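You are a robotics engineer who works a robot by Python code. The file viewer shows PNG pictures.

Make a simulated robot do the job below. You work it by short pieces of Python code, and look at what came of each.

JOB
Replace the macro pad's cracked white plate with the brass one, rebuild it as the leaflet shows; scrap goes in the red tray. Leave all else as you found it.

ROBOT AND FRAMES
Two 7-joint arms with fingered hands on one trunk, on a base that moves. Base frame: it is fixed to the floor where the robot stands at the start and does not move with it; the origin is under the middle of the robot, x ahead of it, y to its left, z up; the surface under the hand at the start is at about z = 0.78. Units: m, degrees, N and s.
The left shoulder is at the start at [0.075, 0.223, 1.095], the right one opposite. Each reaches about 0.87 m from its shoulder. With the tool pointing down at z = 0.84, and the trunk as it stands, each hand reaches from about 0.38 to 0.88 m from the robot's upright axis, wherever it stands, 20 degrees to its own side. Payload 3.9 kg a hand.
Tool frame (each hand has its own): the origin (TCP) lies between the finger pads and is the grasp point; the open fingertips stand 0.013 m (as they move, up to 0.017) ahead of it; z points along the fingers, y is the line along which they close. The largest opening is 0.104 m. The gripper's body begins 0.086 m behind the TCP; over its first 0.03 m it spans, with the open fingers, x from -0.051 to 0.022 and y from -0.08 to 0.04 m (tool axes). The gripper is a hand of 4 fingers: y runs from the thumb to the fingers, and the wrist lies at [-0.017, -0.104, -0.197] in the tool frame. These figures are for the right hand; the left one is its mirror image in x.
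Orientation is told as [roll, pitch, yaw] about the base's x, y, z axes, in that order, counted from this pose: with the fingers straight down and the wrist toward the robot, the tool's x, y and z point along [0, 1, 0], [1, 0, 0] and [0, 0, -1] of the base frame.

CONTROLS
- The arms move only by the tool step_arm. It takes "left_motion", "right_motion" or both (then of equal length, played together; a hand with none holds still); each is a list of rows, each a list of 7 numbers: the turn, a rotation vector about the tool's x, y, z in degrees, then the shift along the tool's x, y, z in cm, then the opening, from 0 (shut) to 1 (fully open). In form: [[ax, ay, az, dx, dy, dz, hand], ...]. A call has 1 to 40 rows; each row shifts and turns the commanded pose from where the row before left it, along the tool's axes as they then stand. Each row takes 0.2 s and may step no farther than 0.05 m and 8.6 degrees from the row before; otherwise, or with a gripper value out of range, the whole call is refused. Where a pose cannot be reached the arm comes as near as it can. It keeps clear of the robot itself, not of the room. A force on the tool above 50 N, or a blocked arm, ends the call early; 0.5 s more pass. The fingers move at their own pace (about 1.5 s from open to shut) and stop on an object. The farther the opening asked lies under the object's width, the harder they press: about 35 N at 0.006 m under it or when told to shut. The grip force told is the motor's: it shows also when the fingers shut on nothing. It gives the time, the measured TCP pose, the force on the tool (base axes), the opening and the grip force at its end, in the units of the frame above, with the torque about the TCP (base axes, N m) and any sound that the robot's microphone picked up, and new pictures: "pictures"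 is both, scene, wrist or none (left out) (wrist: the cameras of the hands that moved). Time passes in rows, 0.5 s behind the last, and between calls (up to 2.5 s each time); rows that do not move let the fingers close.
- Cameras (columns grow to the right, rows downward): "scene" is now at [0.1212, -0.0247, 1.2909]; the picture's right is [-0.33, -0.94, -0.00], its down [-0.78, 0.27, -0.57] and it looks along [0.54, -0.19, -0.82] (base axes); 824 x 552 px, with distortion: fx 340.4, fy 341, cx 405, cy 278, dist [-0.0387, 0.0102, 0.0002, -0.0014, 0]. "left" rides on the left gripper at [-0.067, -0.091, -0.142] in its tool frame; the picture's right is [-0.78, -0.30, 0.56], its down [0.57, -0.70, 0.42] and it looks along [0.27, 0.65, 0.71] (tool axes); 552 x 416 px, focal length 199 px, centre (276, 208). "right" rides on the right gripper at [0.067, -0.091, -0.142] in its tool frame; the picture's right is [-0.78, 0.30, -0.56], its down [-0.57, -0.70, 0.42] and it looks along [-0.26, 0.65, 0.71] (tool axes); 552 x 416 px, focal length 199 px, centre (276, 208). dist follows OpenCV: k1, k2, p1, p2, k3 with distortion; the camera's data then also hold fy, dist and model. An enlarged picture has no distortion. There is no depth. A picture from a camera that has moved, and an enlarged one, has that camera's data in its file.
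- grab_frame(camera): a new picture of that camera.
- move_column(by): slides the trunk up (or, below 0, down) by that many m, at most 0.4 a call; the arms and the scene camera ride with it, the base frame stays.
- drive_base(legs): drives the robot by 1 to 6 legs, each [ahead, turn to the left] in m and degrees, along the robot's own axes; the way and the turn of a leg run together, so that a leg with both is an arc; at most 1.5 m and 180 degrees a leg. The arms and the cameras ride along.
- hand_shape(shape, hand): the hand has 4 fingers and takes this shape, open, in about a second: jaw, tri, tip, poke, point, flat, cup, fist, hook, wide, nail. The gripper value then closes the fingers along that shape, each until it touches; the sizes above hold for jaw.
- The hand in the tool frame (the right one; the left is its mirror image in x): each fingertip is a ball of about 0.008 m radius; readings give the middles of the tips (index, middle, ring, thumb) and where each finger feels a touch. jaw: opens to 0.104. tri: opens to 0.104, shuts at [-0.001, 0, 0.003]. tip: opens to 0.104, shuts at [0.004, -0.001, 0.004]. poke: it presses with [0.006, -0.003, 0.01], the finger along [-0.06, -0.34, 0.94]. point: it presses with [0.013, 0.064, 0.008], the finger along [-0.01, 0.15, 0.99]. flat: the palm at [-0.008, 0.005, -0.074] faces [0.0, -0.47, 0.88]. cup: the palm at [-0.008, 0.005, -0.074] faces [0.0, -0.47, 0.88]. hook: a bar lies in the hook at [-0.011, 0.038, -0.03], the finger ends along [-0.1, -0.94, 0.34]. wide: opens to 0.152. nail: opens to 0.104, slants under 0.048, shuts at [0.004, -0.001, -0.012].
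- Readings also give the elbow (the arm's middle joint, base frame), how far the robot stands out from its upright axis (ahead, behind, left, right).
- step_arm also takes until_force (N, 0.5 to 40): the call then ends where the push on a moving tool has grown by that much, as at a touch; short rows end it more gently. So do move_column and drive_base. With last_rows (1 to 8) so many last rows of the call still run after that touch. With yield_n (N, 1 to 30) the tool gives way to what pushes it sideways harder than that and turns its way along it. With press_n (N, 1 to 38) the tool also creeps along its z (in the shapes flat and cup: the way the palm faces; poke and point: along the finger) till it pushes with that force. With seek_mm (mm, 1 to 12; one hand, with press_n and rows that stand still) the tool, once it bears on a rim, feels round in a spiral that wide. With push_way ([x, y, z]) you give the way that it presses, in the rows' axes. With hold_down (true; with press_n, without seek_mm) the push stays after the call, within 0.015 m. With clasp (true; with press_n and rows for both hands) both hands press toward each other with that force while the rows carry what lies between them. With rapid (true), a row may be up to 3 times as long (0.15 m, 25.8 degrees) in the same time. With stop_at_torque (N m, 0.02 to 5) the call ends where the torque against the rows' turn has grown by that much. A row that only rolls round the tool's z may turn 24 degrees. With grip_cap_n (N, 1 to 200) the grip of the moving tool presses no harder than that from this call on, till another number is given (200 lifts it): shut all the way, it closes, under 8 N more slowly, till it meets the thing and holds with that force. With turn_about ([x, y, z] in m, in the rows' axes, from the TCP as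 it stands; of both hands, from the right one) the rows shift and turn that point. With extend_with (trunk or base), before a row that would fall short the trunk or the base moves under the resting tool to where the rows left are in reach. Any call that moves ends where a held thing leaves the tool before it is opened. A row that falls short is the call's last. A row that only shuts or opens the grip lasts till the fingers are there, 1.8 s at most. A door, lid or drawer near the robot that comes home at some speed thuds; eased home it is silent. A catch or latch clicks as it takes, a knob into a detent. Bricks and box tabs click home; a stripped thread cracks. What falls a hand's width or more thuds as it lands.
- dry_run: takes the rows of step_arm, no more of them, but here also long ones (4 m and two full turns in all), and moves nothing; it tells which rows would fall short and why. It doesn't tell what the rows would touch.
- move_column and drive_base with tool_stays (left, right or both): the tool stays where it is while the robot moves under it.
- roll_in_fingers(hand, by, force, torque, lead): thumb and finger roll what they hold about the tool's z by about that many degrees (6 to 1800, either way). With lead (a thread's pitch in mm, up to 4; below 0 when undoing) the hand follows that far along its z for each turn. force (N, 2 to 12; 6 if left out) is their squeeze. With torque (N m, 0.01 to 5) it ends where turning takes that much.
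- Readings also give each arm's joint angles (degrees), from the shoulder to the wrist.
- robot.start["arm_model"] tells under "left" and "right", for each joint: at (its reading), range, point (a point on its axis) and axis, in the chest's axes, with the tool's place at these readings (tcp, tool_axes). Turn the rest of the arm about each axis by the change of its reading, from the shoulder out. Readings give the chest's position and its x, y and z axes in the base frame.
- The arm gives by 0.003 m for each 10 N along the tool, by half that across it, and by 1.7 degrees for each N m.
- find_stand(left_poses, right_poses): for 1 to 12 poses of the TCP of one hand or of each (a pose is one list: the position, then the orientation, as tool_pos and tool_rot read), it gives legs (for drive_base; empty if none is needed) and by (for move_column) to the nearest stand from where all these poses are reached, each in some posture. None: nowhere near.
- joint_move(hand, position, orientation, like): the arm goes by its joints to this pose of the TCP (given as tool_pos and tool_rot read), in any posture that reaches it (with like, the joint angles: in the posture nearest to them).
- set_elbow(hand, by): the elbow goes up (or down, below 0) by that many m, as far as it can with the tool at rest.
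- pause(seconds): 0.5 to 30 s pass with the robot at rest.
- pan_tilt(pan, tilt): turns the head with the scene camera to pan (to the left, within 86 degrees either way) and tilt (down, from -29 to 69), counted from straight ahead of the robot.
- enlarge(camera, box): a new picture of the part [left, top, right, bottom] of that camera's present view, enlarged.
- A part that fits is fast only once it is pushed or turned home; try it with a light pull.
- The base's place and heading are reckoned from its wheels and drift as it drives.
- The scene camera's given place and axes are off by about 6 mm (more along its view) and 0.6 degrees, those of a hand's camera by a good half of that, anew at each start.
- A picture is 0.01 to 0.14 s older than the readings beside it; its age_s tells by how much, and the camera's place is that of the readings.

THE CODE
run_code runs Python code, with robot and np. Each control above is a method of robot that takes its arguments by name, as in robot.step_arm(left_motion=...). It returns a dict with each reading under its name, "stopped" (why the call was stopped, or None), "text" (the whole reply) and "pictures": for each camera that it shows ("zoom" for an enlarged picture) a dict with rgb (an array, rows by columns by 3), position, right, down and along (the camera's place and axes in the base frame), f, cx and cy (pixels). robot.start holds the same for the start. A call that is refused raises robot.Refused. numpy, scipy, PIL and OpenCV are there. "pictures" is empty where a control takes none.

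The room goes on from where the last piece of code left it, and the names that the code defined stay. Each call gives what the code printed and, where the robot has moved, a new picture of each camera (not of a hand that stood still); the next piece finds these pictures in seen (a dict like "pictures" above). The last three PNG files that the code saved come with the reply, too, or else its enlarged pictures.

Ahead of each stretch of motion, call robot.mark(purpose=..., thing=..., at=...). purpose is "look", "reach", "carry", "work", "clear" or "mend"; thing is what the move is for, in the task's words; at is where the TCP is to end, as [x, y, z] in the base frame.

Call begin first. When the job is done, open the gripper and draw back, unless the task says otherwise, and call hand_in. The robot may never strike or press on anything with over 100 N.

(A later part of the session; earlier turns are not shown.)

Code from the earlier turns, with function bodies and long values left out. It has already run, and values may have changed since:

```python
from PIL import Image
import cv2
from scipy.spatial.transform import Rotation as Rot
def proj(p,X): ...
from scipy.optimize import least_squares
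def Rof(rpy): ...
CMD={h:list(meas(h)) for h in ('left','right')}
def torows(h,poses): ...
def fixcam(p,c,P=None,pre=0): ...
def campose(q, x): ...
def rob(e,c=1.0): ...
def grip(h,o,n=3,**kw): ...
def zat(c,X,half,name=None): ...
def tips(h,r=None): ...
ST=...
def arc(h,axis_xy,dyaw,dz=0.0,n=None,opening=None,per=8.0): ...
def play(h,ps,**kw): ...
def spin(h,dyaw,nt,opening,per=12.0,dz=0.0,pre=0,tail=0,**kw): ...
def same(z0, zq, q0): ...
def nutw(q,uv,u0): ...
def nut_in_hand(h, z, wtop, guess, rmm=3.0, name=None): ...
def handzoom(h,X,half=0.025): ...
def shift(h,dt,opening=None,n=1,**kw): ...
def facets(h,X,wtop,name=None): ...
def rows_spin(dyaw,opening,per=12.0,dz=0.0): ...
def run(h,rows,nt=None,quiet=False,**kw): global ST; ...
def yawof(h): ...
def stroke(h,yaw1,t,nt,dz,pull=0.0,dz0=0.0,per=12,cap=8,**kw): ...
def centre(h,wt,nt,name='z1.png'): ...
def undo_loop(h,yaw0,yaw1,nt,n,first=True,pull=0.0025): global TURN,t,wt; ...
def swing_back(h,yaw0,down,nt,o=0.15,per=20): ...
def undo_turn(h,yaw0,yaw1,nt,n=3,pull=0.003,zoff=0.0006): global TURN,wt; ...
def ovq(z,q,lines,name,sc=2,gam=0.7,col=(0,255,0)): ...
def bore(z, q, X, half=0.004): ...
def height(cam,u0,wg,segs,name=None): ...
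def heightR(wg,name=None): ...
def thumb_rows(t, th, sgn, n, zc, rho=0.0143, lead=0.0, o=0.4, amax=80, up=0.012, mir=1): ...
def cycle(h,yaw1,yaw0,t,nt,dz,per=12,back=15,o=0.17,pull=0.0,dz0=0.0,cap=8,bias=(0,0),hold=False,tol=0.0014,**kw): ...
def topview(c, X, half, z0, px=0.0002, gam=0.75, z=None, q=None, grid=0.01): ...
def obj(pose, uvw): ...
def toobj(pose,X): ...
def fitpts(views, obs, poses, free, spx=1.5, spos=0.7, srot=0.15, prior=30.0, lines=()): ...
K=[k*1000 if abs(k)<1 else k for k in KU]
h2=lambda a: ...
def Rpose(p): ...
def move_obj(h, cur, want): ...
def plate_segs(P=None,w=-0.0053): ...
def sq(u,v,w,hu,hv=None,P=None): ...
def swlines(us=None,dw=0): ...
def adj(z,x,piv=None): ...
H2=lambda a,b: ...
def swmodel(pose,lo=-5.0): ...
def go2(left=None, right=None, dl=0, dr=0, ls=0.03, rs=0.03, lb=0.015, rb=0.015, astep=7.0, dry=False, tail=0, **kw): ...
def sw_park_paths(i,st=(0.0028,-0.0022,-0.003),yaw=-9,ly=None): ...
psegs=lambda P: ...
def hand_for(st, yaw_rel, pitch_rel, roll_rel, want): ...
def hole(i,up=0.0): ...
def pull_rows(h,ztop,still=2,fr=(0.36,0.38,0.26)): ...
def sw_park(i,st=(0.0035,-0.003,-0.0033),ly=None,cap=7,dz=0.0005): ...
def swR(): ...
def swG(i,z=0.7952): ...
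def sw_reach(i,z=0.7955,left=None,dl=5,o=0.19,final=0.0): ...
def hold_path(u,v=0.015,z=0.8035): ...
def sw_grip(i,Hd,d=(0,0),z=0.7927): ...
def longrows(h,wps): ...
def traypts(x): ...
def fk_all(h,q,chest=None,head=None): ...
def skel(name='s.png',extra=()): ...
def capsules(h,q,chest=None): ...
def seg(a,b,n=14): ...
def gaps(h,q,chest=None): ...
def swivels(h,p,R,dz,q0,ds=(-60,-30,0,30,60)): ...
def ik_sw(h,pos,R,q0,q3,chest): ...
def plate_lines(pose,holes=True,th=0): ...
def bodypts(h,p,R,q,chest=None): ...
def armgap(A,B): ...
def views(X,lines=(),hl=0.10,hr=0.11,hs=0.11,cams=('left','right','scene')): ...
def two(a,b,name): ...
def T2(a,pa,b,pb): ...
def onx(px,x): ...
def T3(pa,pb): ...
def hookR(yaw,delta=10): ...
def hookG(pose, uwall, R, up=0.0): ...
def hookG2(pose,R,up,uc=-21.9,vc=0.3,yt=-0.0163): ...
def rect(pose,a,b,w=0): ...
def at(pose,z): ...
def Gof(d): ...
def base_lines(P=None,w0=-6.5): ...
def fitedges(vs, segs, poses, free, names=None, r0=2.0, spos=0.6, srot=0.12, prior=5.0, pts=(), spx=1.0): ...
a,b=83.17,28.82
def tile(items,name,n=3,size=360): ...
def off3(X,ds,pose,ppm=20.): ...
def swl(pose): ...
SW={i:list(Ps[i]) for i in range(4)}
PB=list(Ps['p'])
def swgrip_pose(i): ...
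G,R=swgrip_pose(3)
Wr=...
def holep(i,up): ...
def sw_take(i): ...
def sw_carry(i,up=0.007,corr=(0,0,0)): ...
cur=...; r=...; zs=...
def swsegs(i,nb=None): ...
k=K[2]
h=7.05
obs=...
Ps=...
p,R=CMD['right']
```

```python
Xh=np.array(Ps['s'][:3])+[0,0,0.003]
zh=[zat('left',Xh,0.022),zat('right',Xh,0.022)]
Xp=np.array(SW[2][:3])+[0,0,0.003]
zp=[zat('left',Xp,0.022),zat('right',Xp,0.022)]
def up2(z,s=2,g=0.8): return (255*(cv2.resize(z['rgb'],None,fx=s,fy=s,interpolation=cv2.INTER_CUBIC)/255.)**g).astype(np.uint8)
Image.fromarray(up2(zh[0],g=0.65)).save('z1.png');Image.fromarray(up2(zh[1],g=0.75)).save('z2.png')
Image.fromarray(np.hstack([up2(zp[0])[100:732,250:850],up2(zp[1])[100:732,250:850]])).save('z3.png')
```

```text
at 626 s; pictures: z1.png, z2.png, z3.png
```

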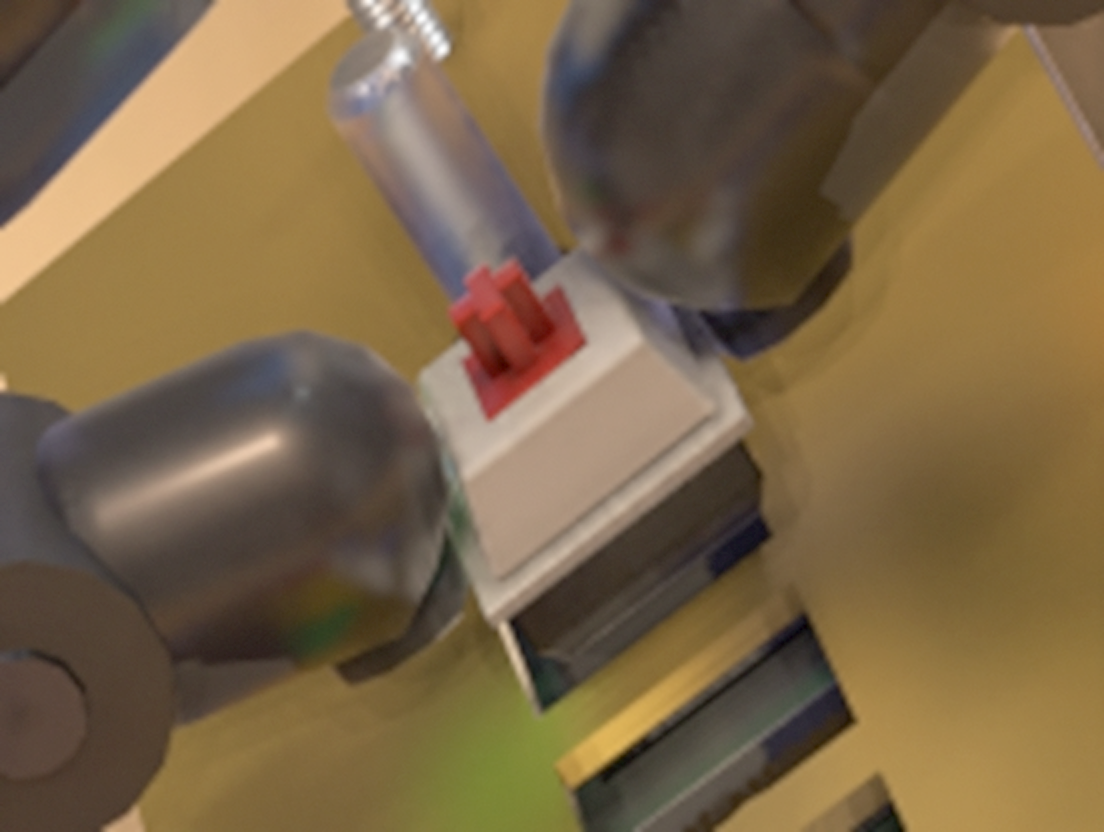

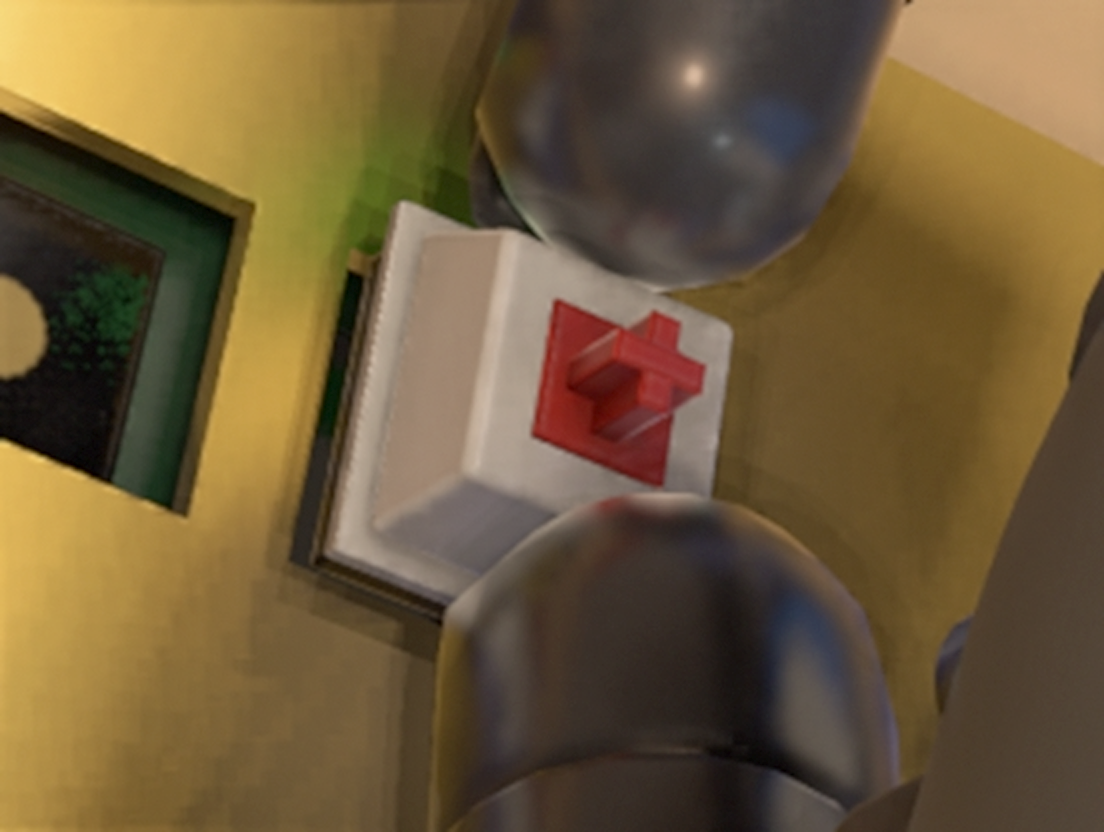

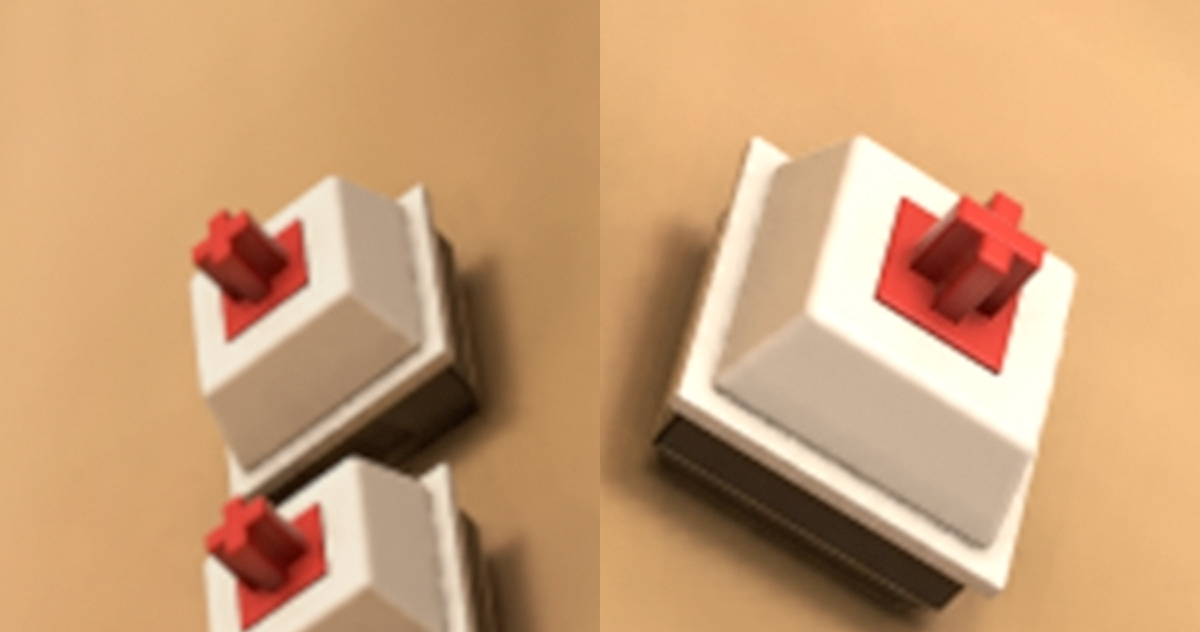

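```python
DIM=dict(F=7.7,t=1.0,B=6.5,T=5.45,H=6.6,Q=2.95,HQ=6.9,HS=11.3)
def feat(nm,D=None):
    D=D or DIM;k,c=nm.split('.') if '.' in nm else (nm,'')
    su=(-1 if 'l' in c else 1);sv=(-1 if 'f' in c else 1)
    hh,w={'ft':(D['F'],D['t']),'fb':(D['F'],0),'hb':(D['B'],D['t']),'ht':(D['T'],D['H']),'q':(D['Q'],D['HQ']),'st':(0,D['HS']),'lo':(6.9,-3)}[k]
    return np.array([su*hh,sv*hh,w])
pk=[(2,{'ht.fr':(333,177),'ht.fl':(352,293),'ht.bl':(205,398),'ht.br':(191,285),'q.fr':(301,220),'q.fl':(308,283),'q.bl':(228,340),'st':(224,241),'ft.fr':(421,184),'ft.fl':(445,349),'hb.fl':(420,345),'hb.bl':(245,473),'lo.fl':(478,405)},(250,100)),
    (3,{'ft.bl':(755,137),'ft.fl':(676,394),'ft.fr':(1004,583),'hb.fl':(716,388),'hb.fr':(984,549),'ht.bl':(858,135),'ht.fl':(808,315),'ht.fr':(1030,452),'ht.br':(1077,272),'q.bl':(903,198),'q.fl':(876,298),'q.fr':(997,374),'st':(997,229),'lo.fl':(654,441),'lo.fr':(940,611)},(-350,100))]
hd=[(0,{'ht.fr':(578,250),'ht.fl':(643,343),'ht.bl':(466,484),'ht.br':(419,375),'q.fr':(560,287),'q.fl':(586,341),'q.bl':(489,420),'q.br':(463,362),'st':(487,292),'ft.fl':(745,414),'ft.bl':(492,611),'fb.fl':(752,427),'fb.bl':(497,625),'hb.fl':(716,412),'hb.bl':(500,579),'lo.fl':(762,480),'lo.bl':(534,653)},(0,0)),
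    (1,{'ft.bl':(402,200),'ft.fl':(327,549),'hb.fl':(376,526),'ht.bl':(503,229),'ht.fl':(467,472),'ht.br':(733,326),'q.bl':(555,300),'q.fl':(533,435),'q.fr':(662,486),'st':(660,359),'lo.fl':(316,563)},(0,0))]
hp=[(0,(K[3]-h,h,0),(540,713)),(0,(K[3]-h,-h,0),(768,536)),(0,(K[2]+h,h,0),(556,769)),(0,(K[2]-h,-h,0),(855,719)),(1,(K[3]-h,h,0),(351,250)),(1,(K[3]-h,-h,0),(290,561)),(1,(K[2]+h,h,0),(254,203)),(1,(K[2]+h,-h,0),(188,516))]
vs=zh+zp;dk=list(DIM);s6=np.array([1e-3]*3+[1]*3)
def un(x):
    D={k:DIM[k]+v for k,v in zip(dk,x[:8])};Pa=np.array(cur)+x[8:14]*s6;Pb=np.array(SW[2])+np.r_[x[14:18],0,0]*s6;qs=[]
    for j,z in enumerate(vs):
        q=fixcam(z,z['cam']);q['pivot']=np.array(PB[:3]);qs.append(campose(q,x[18+6*(j%2):24+6*(j%2)]))
    return D,Pa,Pb,qs
def f(x,rep=False):
    D,Pa,Pb,qs=un(x);r=[x[:8]/0.5,x[8:18]/20,x[18:]/np.array([1,1,1,.15,.15,.15]*2)]
    for L_,P_ in ((hd,Pa),(pk,Pb)):
        for j,d,o in L_:
            e=np.array([proj(qs[j],obj(P_,feat(n,D)/1000))[0]-np.array(H2(px[0]+o[0],px[1]+o[1])) for n,px in d.items()]);r.append(rob(e.ravel()/1.2))
            if rep: print(j,np.sqrt((e**2).mean()).round(2),{n:v.round(1).tolist() for n,v in zip(d,e) if np.abs(v).max()>2.5})
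    e=np.array([proj(qs[j],obj(PB,np.array(m)/1000))[0]-np.array(H2(*px)) for j,m,px in hp]);r.append(rob(e.ravel()/1.2))
    if rep: print(e.round(1).tolist())
    return np.concatenate(r)
s=least_squares(f,np.zeros(30));f(s.x,True);D,Pa,Pb,qs=un(s.x);print({k:round(v,2) for k,v in D.items()},(Pa/s6).round(2),(Pb/s6).round(2),s.x[18:].round(2))
print(np.sqrt(np.diag(np.linalg.inv(s.jac.T@s.jac)))[8:14].round(2))
print(toobj(PB,obj(Pa,[0,0,-0.005]))-[K[3],0,0])
DIM.update(D)
```

```text
0 1.88 {'ht.fr': [7.6, -5.5], 'ft.bl': [-2.9, 0.7], 'hb.fl': [-0.2, 2.6]}
1 1.58 {'ft.fl': [6.0, -0.3]}
2 1.59 {'lo.fl': [-1.5, -6.4]}
3 0.97 {'ft.fl': [2.7, -0.6]}
[[-1.1, 0.5], [0.7, -0.2], [0.4, -3.7], [-0.4, 0.9], [0.9, 0.6], [0.6, -0.8], [-0.8, 1.2], [-1.5, -0.7]]
{'F': np.float64(7.7), 't': np.float64(0.88), 'B': np.float64(6.38), 'T': np.float64(5.32), 'H': np.float64(5.72), 'Q': np.float64(2.93), 'HQ': np.float64(6.21), 'HS': np.float64(9.93)} [485.11 -83.11 805.04   1.57  -2.71  -0.64] [579.57 -69.45 783.93   0.22   0.     0.  ] [-0.03  0.56 -0.13 -0.02  0.05 -0.06 -0.37  0.8  -0.06  0.05 -0.01 -0.  ]
[0.08 0.11 0.12 0.36 0.49 0.36]
[[-0.5167 -1.4018  1.1919]]
at 626 s; pictures: none, as the robot has not moved
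```

```python
def sw_insert(i,Pa,frac=0.75,down=0.0008):
    up=toobj(PB,np.array(Pa[:3]))[0][2]/1000
    w=holep(i,max(up-0.0006,0.0054));w[4]=Pa[4]*(1-frac);w[5]=Pa[5]*(1-frac)
    w[:3]=np.array(w[:3])-(obj(w,[0,0,-0.004])[0]-np.array(w[:3]))*[1,1,0]
    pT,RT=move_obj('right',list(Pa),w);d=w[2]-PB[2]-down
    robot.mark(purpose='carry',thing=f'switch {i+1} into its hole',at=(pT-[0,0,d]).round(4).tolist())
    p,R=CMD['right'];Rm=Rot.from_rotvec(Rot.from_matrix(RT@R.T).as_rotvec()*0.6).as_matrix()@R
    P=[(p+(pT-p)*0.6,Rm,0.0),(pT,RT,0.0)]+[(pT-[0,0,d*f],RT,0.0) for f in (0.12,0.3,0.5,0.7,0.87,1.0)]
    r=run('right',torows('right',P),until_force=2.5)
    print('flange over plate',round((w[2]-PB[2]+CMD['right'][0][2]-pT[2])*1000,2),r.get('right_touch'));return r
r=sw_insert(3,Pa)
def swlook(i,up=0.0012,half=0.03):
    c=holep(i,up);X=np.array(c[:3])+[0,0,0.003];zz=[zat('left',X,half),zat('right',X,half)]
    for j,z in enumerate(zz):
        z2=dict(z);z2['rgb']=(255*(z['rgb']/255.)**0.7).astype(np.uint8)
        ovq(z2,fixcam(z,z['cam']),[swmodel(c)[0]]+plate_lines(PB)[1:1+i],f'z{j+1}.png',sc=2)
    return zz
zs=swlook(3)
```

```text
t=628.3 stopped=None
 right: pos [0.4881, -0.0883, 0.7962] rot [2.0, -0.8, -9.6] F [-1.3, -0.5, 0.8] T [0.0, -0.02, 0.01] w 0.0086 gf 4.5 tips [0.0085, 0.01, -0.0122] [0.0001, -0.0162, -0.0134]
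 extra {'right_touch': [[0.0028, 0.0052, -0.0048], None, None, [-0.0002, -0.0101, -0.006]]}
flange over plate 0.63 [[0.0028, 0.0052, -0.0048], None, None, [-0.0002, -0.0101, -0.006]]
at 628 s; pictures: scene, right, z1.png, z2.png
```

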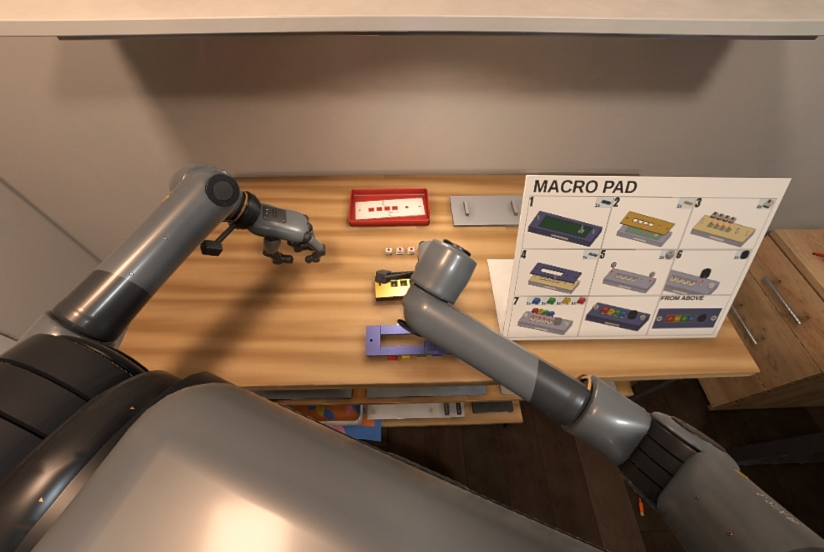

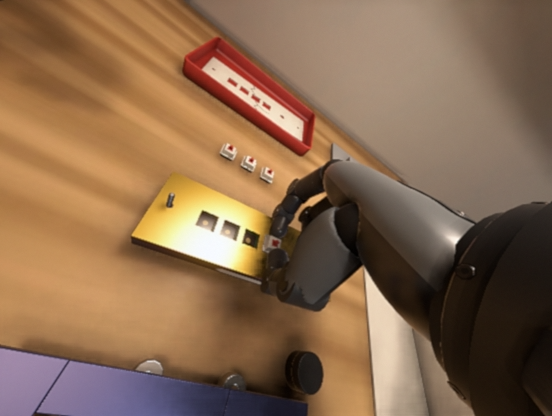

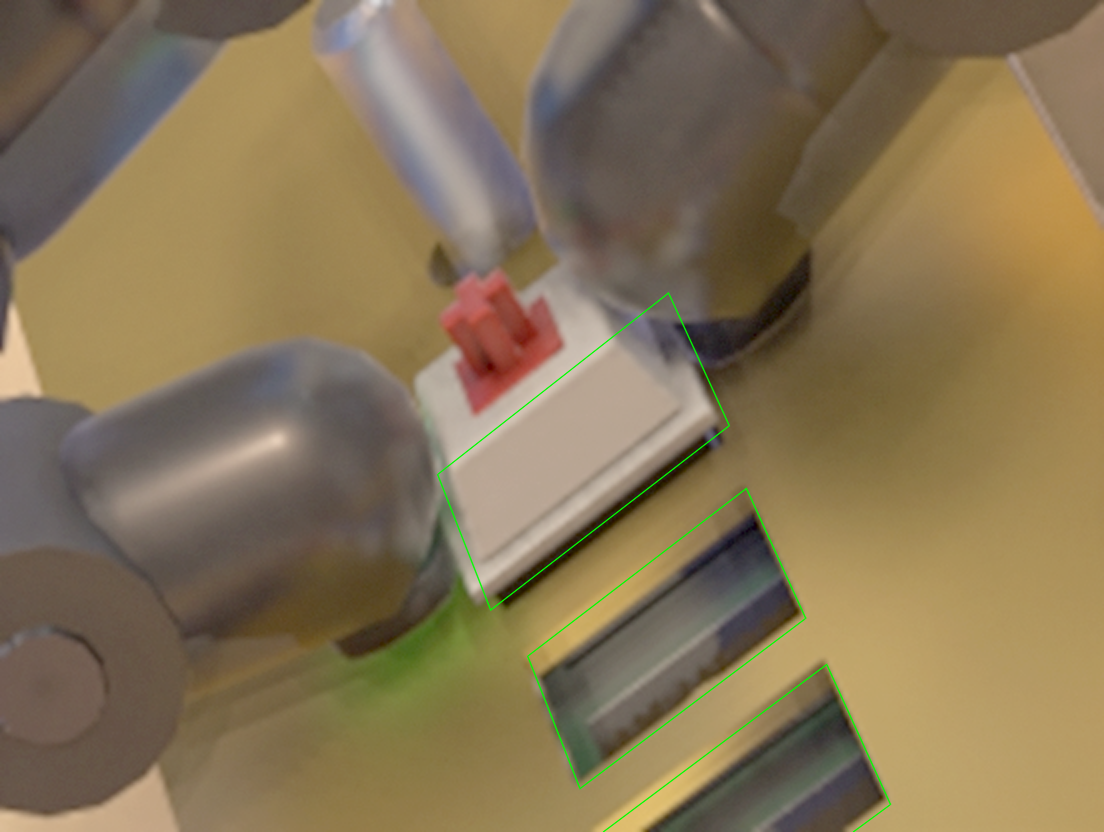

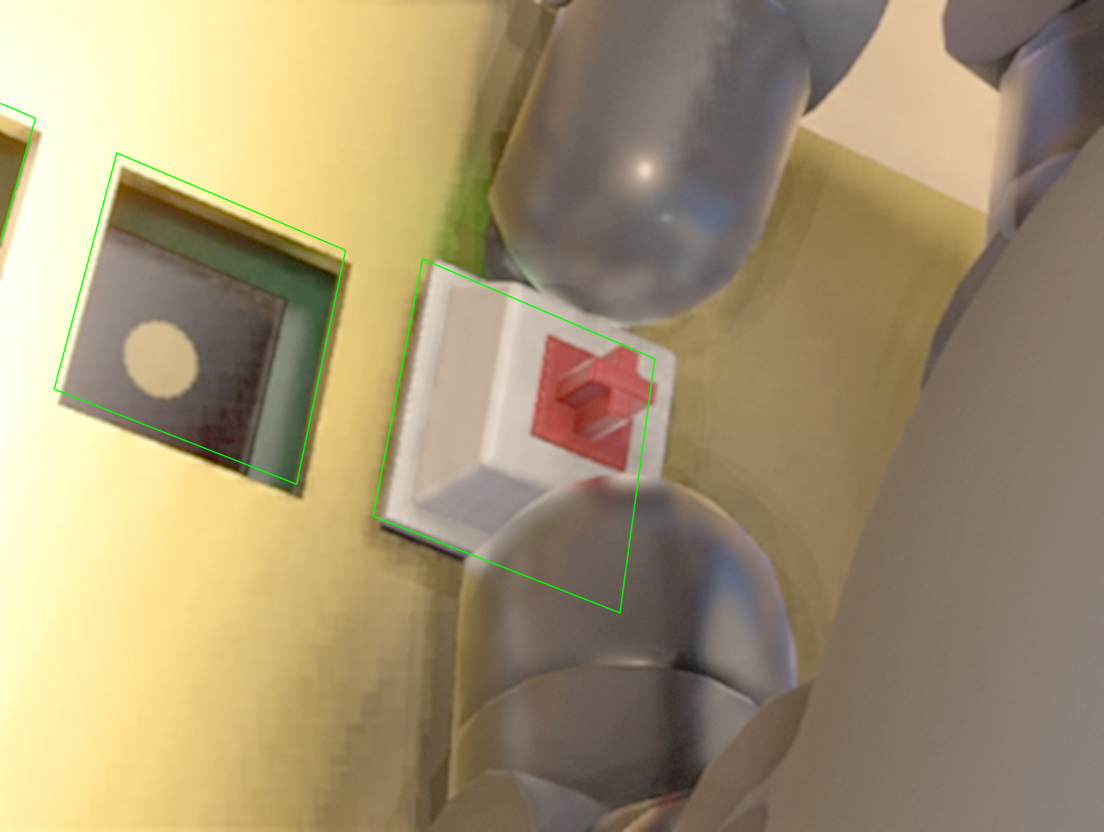

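```python
STT=np.array([0.0037,-0.0020,-0.0039])
def sw_next(i):
    G,R=swgrip_pose(i);p,R0=CMD['right'];o=0.19
    robot.mark(purpose='clear',thing=f'switch {i+2}',at=(p+[0,0,0.02]).round(4).tolist())
    r=run('right',torows('right',[(p+[0,0,0.0002],R0,o),(p+[0,0,0.0004],R0,o),(p+[0,0,0.002],R0,o)]),quiet=True)
    print(r['right_fingertips'][0],r['right_fingertips'][3],r.get('right_touch'))
    if r.get('right_touch'): return r
    p,R0=CMD['right']
    robot.mark(purpose='reach',thing=f'switch {i+1}',at=G.round(4).tolist())
    W=[(p+[0,0,0.022],R0,o),(np.array([0.545,(p[1]+G[1])/2,0.819]),R,o),(G+[0,0,0.026],R,o),(G+[0,0,0.008],R,o),(G,R,o)]
    r=go2(right=W,rs=0.02,rb=0.009,tail=1)
    print([toobj(SW[i],t).round(1) for t in tips('right')[[0,3]]],r.get('right_touch'));return r
r=sw_next(2)
zs=views(np.array(SW[2][:3])+[0,0,0.003],swl(SW[2]),hl=0.035,hr=0.035,cams=('left','right'))
z=zat('left',np.array(holep(3,0.003)[:3]),0.03);Image.fromarray(up2(z)).save('z3.png')
```

```text
t=629.8 stop=None F=[-0.4, -0.2, -0.6] T=[-0.03, 0.0, 0.02] w=0.0205 gf=0.1 yaw=-9.6 
[0.0093, 0.017, -0.0116] [0.0008, -0.0197, -0.0128] None
t=632.0 stopped=None
 right: pos [0.5791, -0.0723, 0.781] rot [0.2, -1.6, -10.1] F [-0.1, 0.0, -0.2] T [-0.03, -0.05, 0.01] w 0.0202 gf 0.2 tips [0.0093, 0.017, -0.0116] [0.0008, -0.0197, -0.0128]
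  right cmd-aim [-0.1 -0.1  0.2] cam-cmd [-1.5  1.9  1.3] read-cmd [-1.   0.9 -0.3]
[array([[-2.9, 18.7,  8.5]]), array([[ -0.8, -19. ,   8.7]])] None
at 632 s; pictures: scene, right, z1.png, z2.png, z3.png
```

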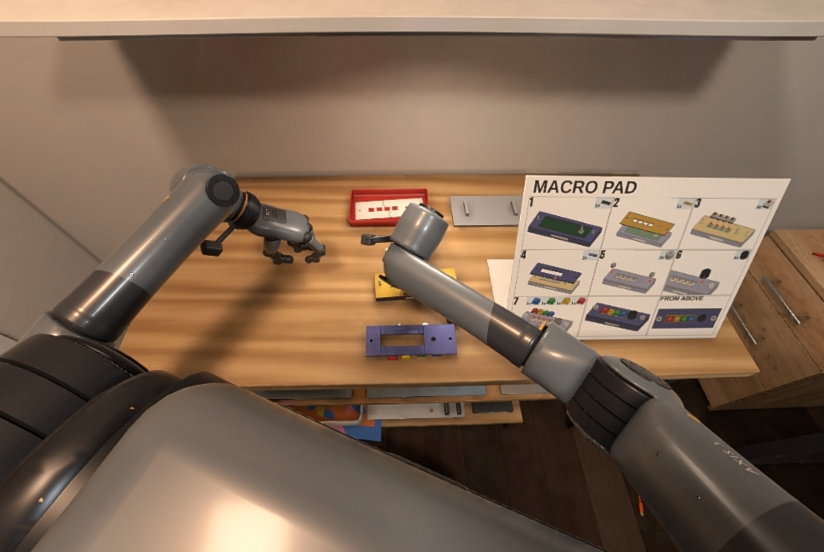

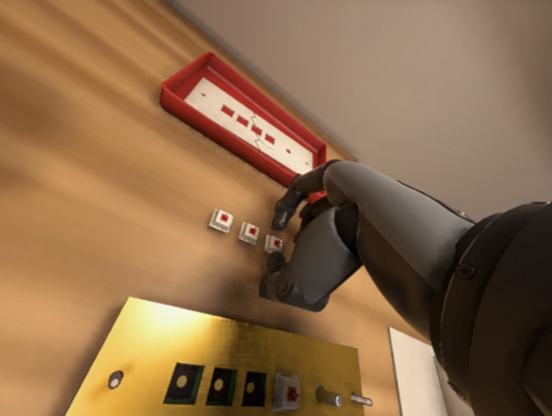

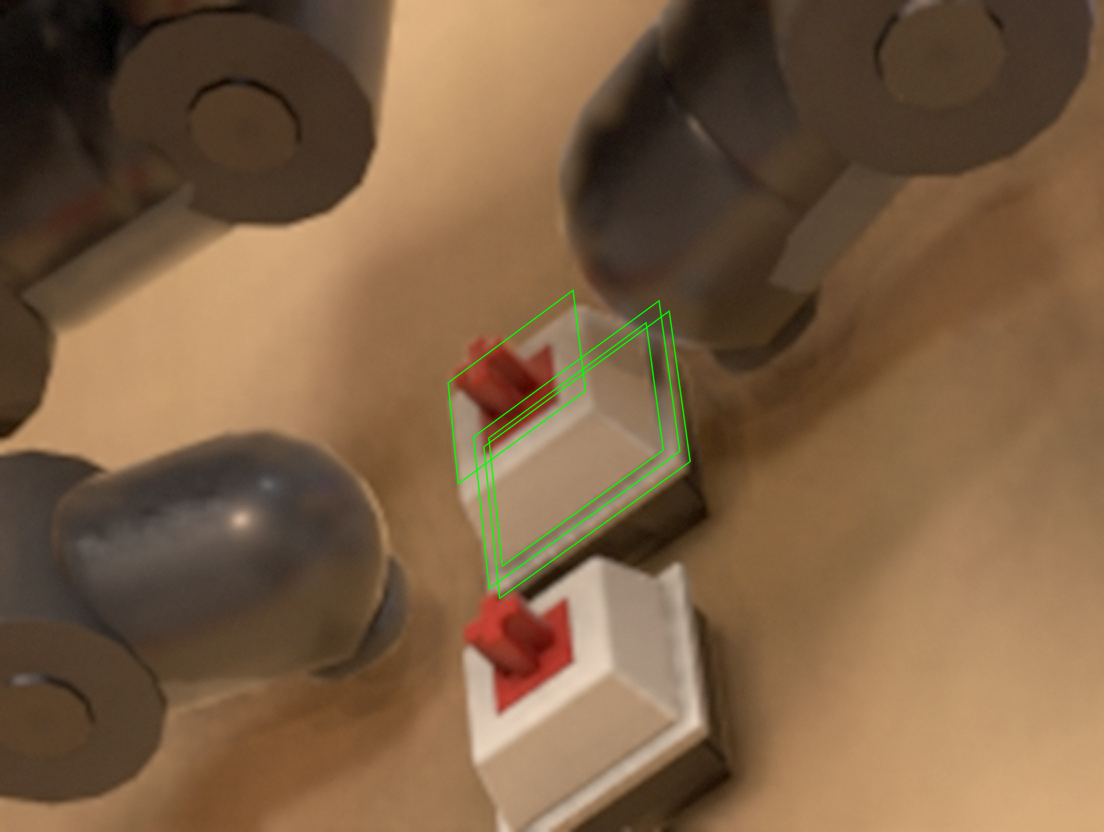

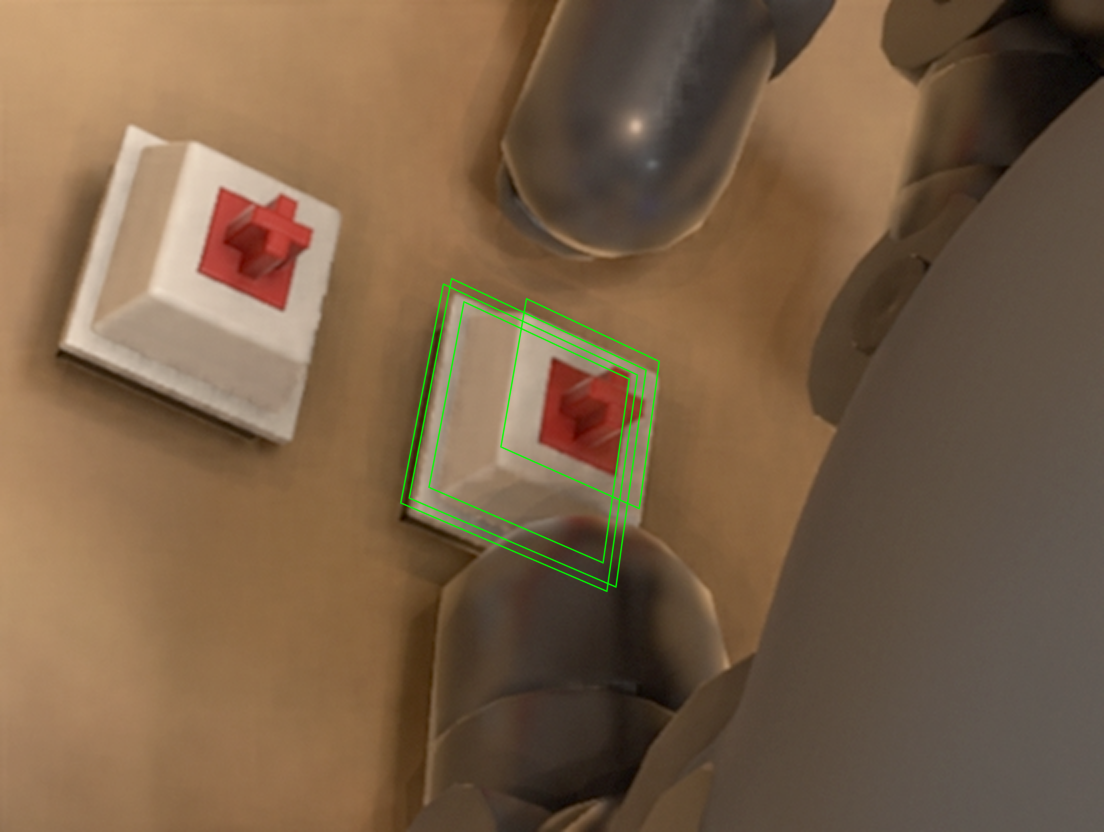

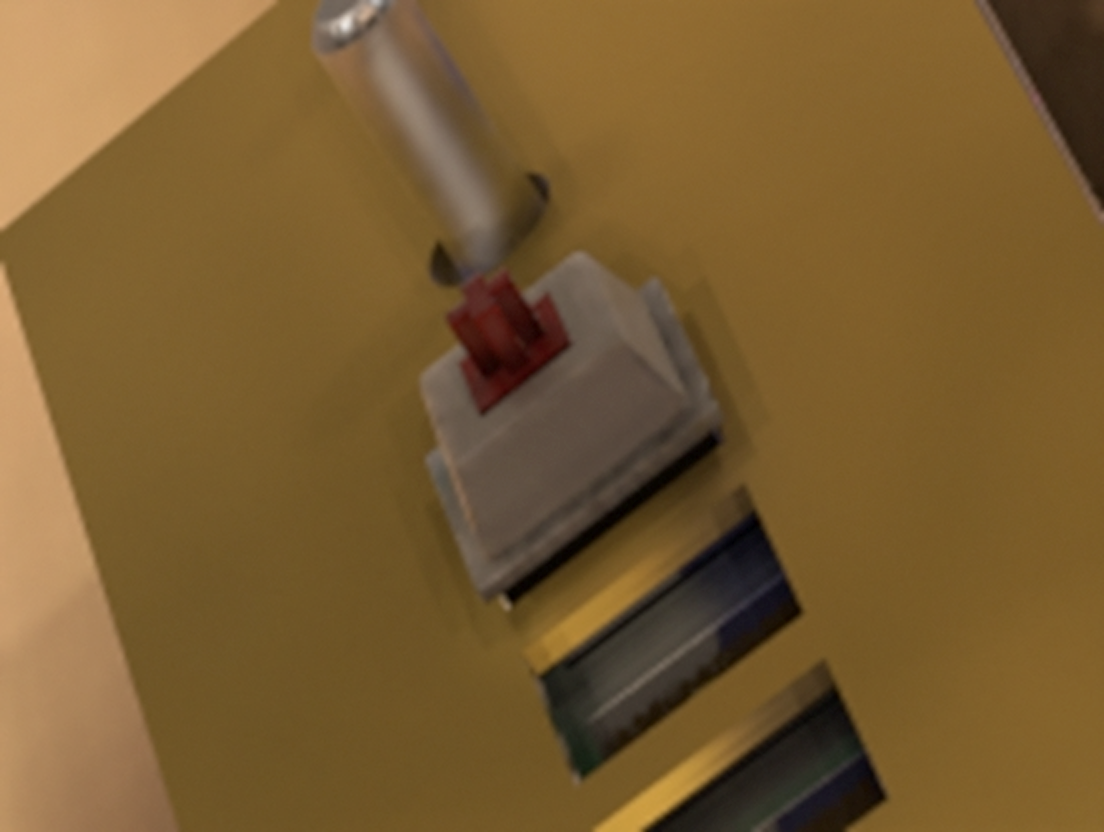

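```python
def swsegs(i):
    D=DIM;F,t,B,T,H,Q,HQ=[D[k] for k in ('F','t','B','T','H','Q','HQ')]
    S=[((0,),'s',(-F,-F,0),(-F,F,0)),((1,),'s',(-F,-F,t/2),(-F,F,t/2)),((0,1),'s',(-T,-T,H),(-T,T,H)),((1,),'s',(-T,-T,H),(0,-T,H)),((1,),'s',(-F,-F,0),(-2.5,-F,0)),
       ((0,1),'s',(-Q,-Q,HQ),(-Q,Q,HQ)),((0,1),'s',(-Q,-Q,HQ),(Q,-Q,HQ)),((0,),'s',(-Q,Q,HQ),(Q,Q,HQ)),((0,1),'s',(-B,-B,t),(-T,-T,H)),((0,),'s',(-B,-B,t),(-B,B,t)),((1,),'s',(T,-1,H),(T,T,H)),((0,),'s',(T,2,H),(T,T,H))]
    h=7.05
    for j in range(max(0,i-2),i+1):
        k=K[j];S+=[((0,1),'p',(k-h,-h,0),(k-h,h,0))]
        if j<i: S+=[((0,1),'p',(k-h,-h,0),(k+h,-h,0)),((0,),'p',(k-h,h,0),(k+h,h,0))]
    S+=[((0,1),'p',(max(-a,K[i]-40),b,0),(K[i]-15,b,0)),((0,1),'p',(K[i]-25,-b,0),(K[i]-5,-b,0))]
    return S
def sw_measure(i,c0,half=0.04):
    X=np.array(c0[:3])+[0,0.004,0.001];zz=[zat('left',X,half),zat('right',X,half)]
    Ps,qs=fitedges(zz,swsegs(i),{'p':PB,'s':list(c0)},{'p':[],'s':[0,1,2]},None,r0=1.6,spos=1.0)
    Ps,qs=fitedges(zz,swsegs(i),{'p':PB,'s':list(Ps['s'])},{'p':[],'s':[0,1,2,3,4,5]},{0:'z1.png',1:'z2.png'},r0=1.2,spos=1.0,prior=3.)
    print('bottom off hole',(toobj(PB,obj(Ps['s'],[0,0,-0.005]))-[K[i],0,0]).round(2));p,R=CMD['right'];print('in tool',(R.T@(Ps['s'][:3]-p)*1000).round(2))
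    return Ps['s'],zz
if sw_take(2):
    r=sw_carry(2,up=0.0075,corr=(0.0005,-0.0005,0))
    Pa,zs=sw_measure(2,holep(2,0.007))
```

```text
t=633.6 stopped=None
 right: pos [0.5787, -0.0721, 0.7819] rot [0.2, -1.6, -10.1] F [-0.5, 0.2, 1.2] T [-0.02, 0.02, 0.0] w 0.006 gf 3.8 tips [0.0077, 0.0079, -0.0107] [0.0, -0.0152, -0.0131]
 extra {'left_mean force': [-0.12, 0.28, 0.02], 'right_mean force': [0.03, 0.06, 0.54], 'right_touch': [[0.0032, 0.0035, -0.0047], None, None, [0.0037, -0.0101, -0.005]]}
[0.0077, 0.0079, -0.0107] [0.0, -0.0152, -0.0131] [[0.0032, 0.0035, -0.0047], None, None, [0.0037, -0.0101, -0.005]]
at 634 s; pictures: scene, right
```

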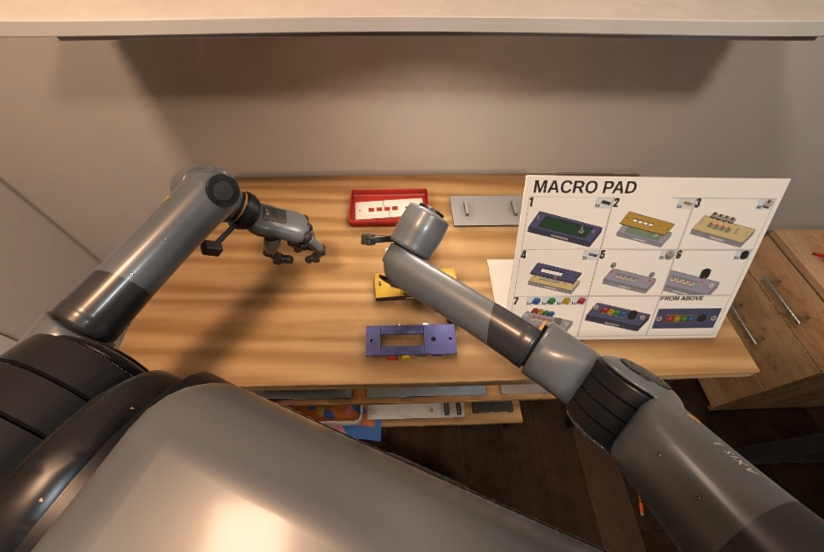

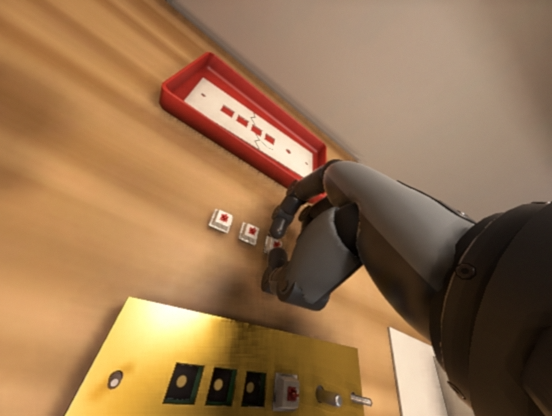

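```python
X=np.array(SW[2][:3])+[0,0,0.003]
zh=[zat('left',X,0.022),zat('right',X,0.022)]
Image.fromarray(up2(zh[0],g=0.65)).save('z1.png');Image.fromarray(up2(zh[1],g=0.75)).save('z2.png')
```

```text
at 634 s; pictures: z1.png, z2.png
```

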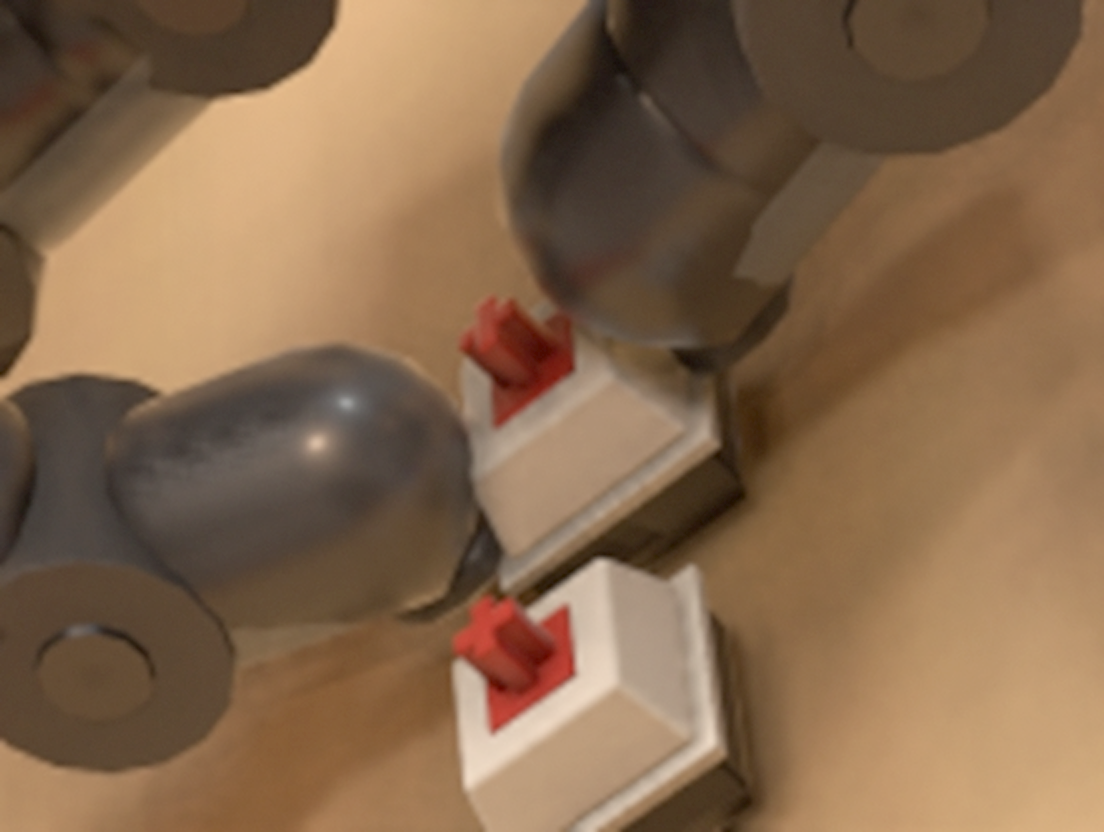

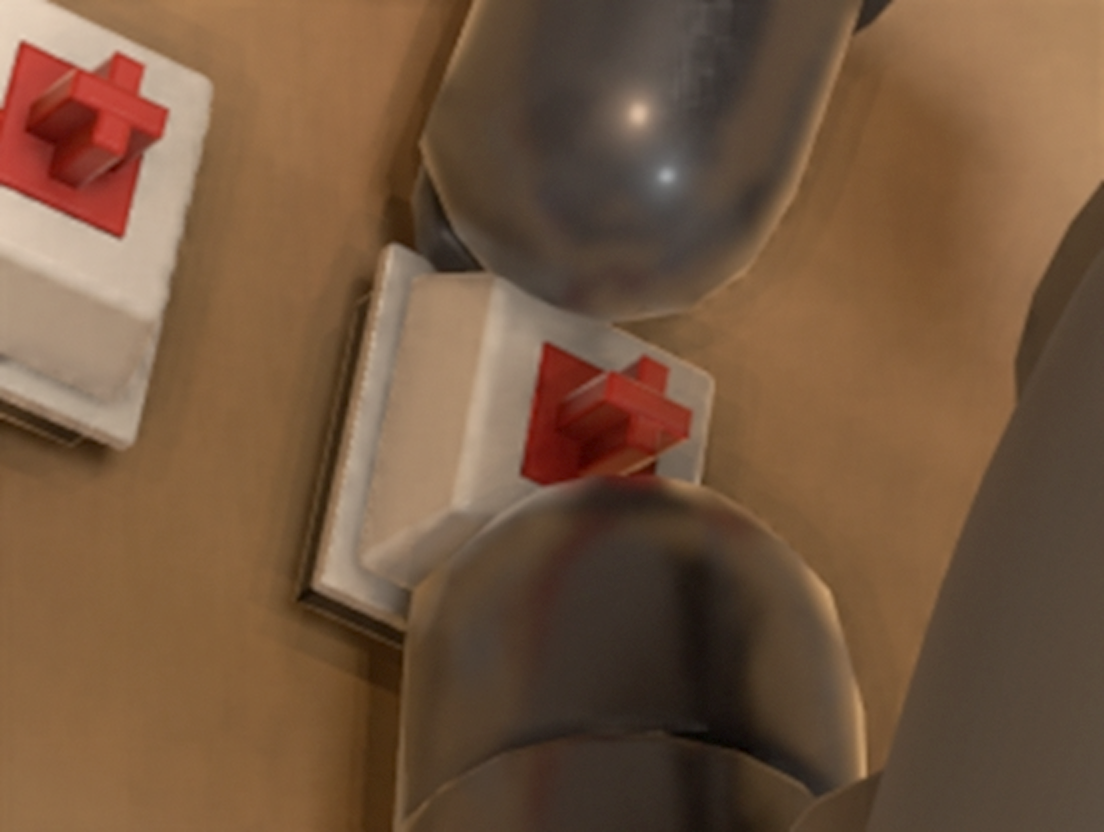

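```python
r=sw_carry(2,up=0.0085,corr=(0.0008,-0.0005,0))
Pa,zs=sw_measure(2,holep(2,0.0072))
```

```text
t=636.0 stopped=None
 right: pos [0.4879, -0.0696, 0.8031] rot [-0.1, -1.5, -9.0] F [-0.2, -0.2, -0.5] T [-0.01, -0.04, -0.01] w 0.0056 gf 3.7 tips [0.0077, 0.0079, -0.0107] [0.0, -0.0152, -0.0131]
 extra {'right_touch': [[0.0045, 0.0036, -0.0046], None, None, [0.0046, -0.01, -0.0051]]}
  right cmd-aim [-0.2  0.8  0.2] cam-cmd [-0.4 -0.1  0.4] read-cmd [-0.4 -1.  -0.7]
[0.0077, 0.0079, -0.0107] [0.0, -0.0152, -0.0131] [[0.0045, 0.0036, -0.0046], None, None, [0.0046, -0.01, -0.0051]]
  left [ 0.1  -0.65 -0.69 -0.02 -0.02  0.01] 0(11):-0.09 2(7):-0.02 5(10):0.01 6(10):-0.08 7(9):-0.03 8(5):0.23 11(5):0.25 12(5):0.13 13(11):-0.04 15(9):0.00 16(11):-0.02 17(8):-0.02 18(11):-0.05 20(15):0.18
  right [ 1.15 -0.75 -0.69 -0.01  0.03  0.02] 1(8):-0.07 2(8):-0.13 4(9):0.04 5(10):-0.00 6(5):-0.21 8(9):0.09 10(8):0.19 13(7):-0.04 15(11):0.07 16(11):-0.08 18(11):-0.10 19(10):-0.03 20(6):0.43
p [486.35 -71.16 798.85   1.04   0.     0.  ] sd []
s [486.84 -67.08 805.65   1.04   0.     0.  ] sd [0.1, 0.19, 0.17]
  left [ 0.11 -0.55 -0.61 -0.03 -0.01  0.02] 0(12):-0.07 2(7):0.05 5(10):-0.00 6(8):-0.07 7(8):-0.02 8(6):0.16 11(5):0.00 12(5):0.12 13(11):-0.04 15(9):0.00 16(11):-0.03 17(8):-0.04 18(11):-0.04 20(15):0.18
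  right [ 1.11 -0.73 -0.65 -0.02  0.03  0.01] 1(8):-0.14 2(8):-0.06 4(8):-0.01 5(10):0.04 8(10):0.03 10(8):0.10 13(7):-0.02 15(11):0.07 16(11):-0.06 18(11):-0.10 19(10):-0.02 20(6):0.45
p [486.35 -71.16 798.85   1.04   0.     0.  ] sd []
s [486.74 -67.23 805.85   1.22  -2.17   0.94] sd [0.18, 0.2, 0.19, 0.91, 0.91, 1.31]
bottom off hole [[2.64 0.38 2.  ]]
in tool [ 1.08 -1.69 -2.06]
at 636 s; pictures: scene, right, z1.png, z2.png
```

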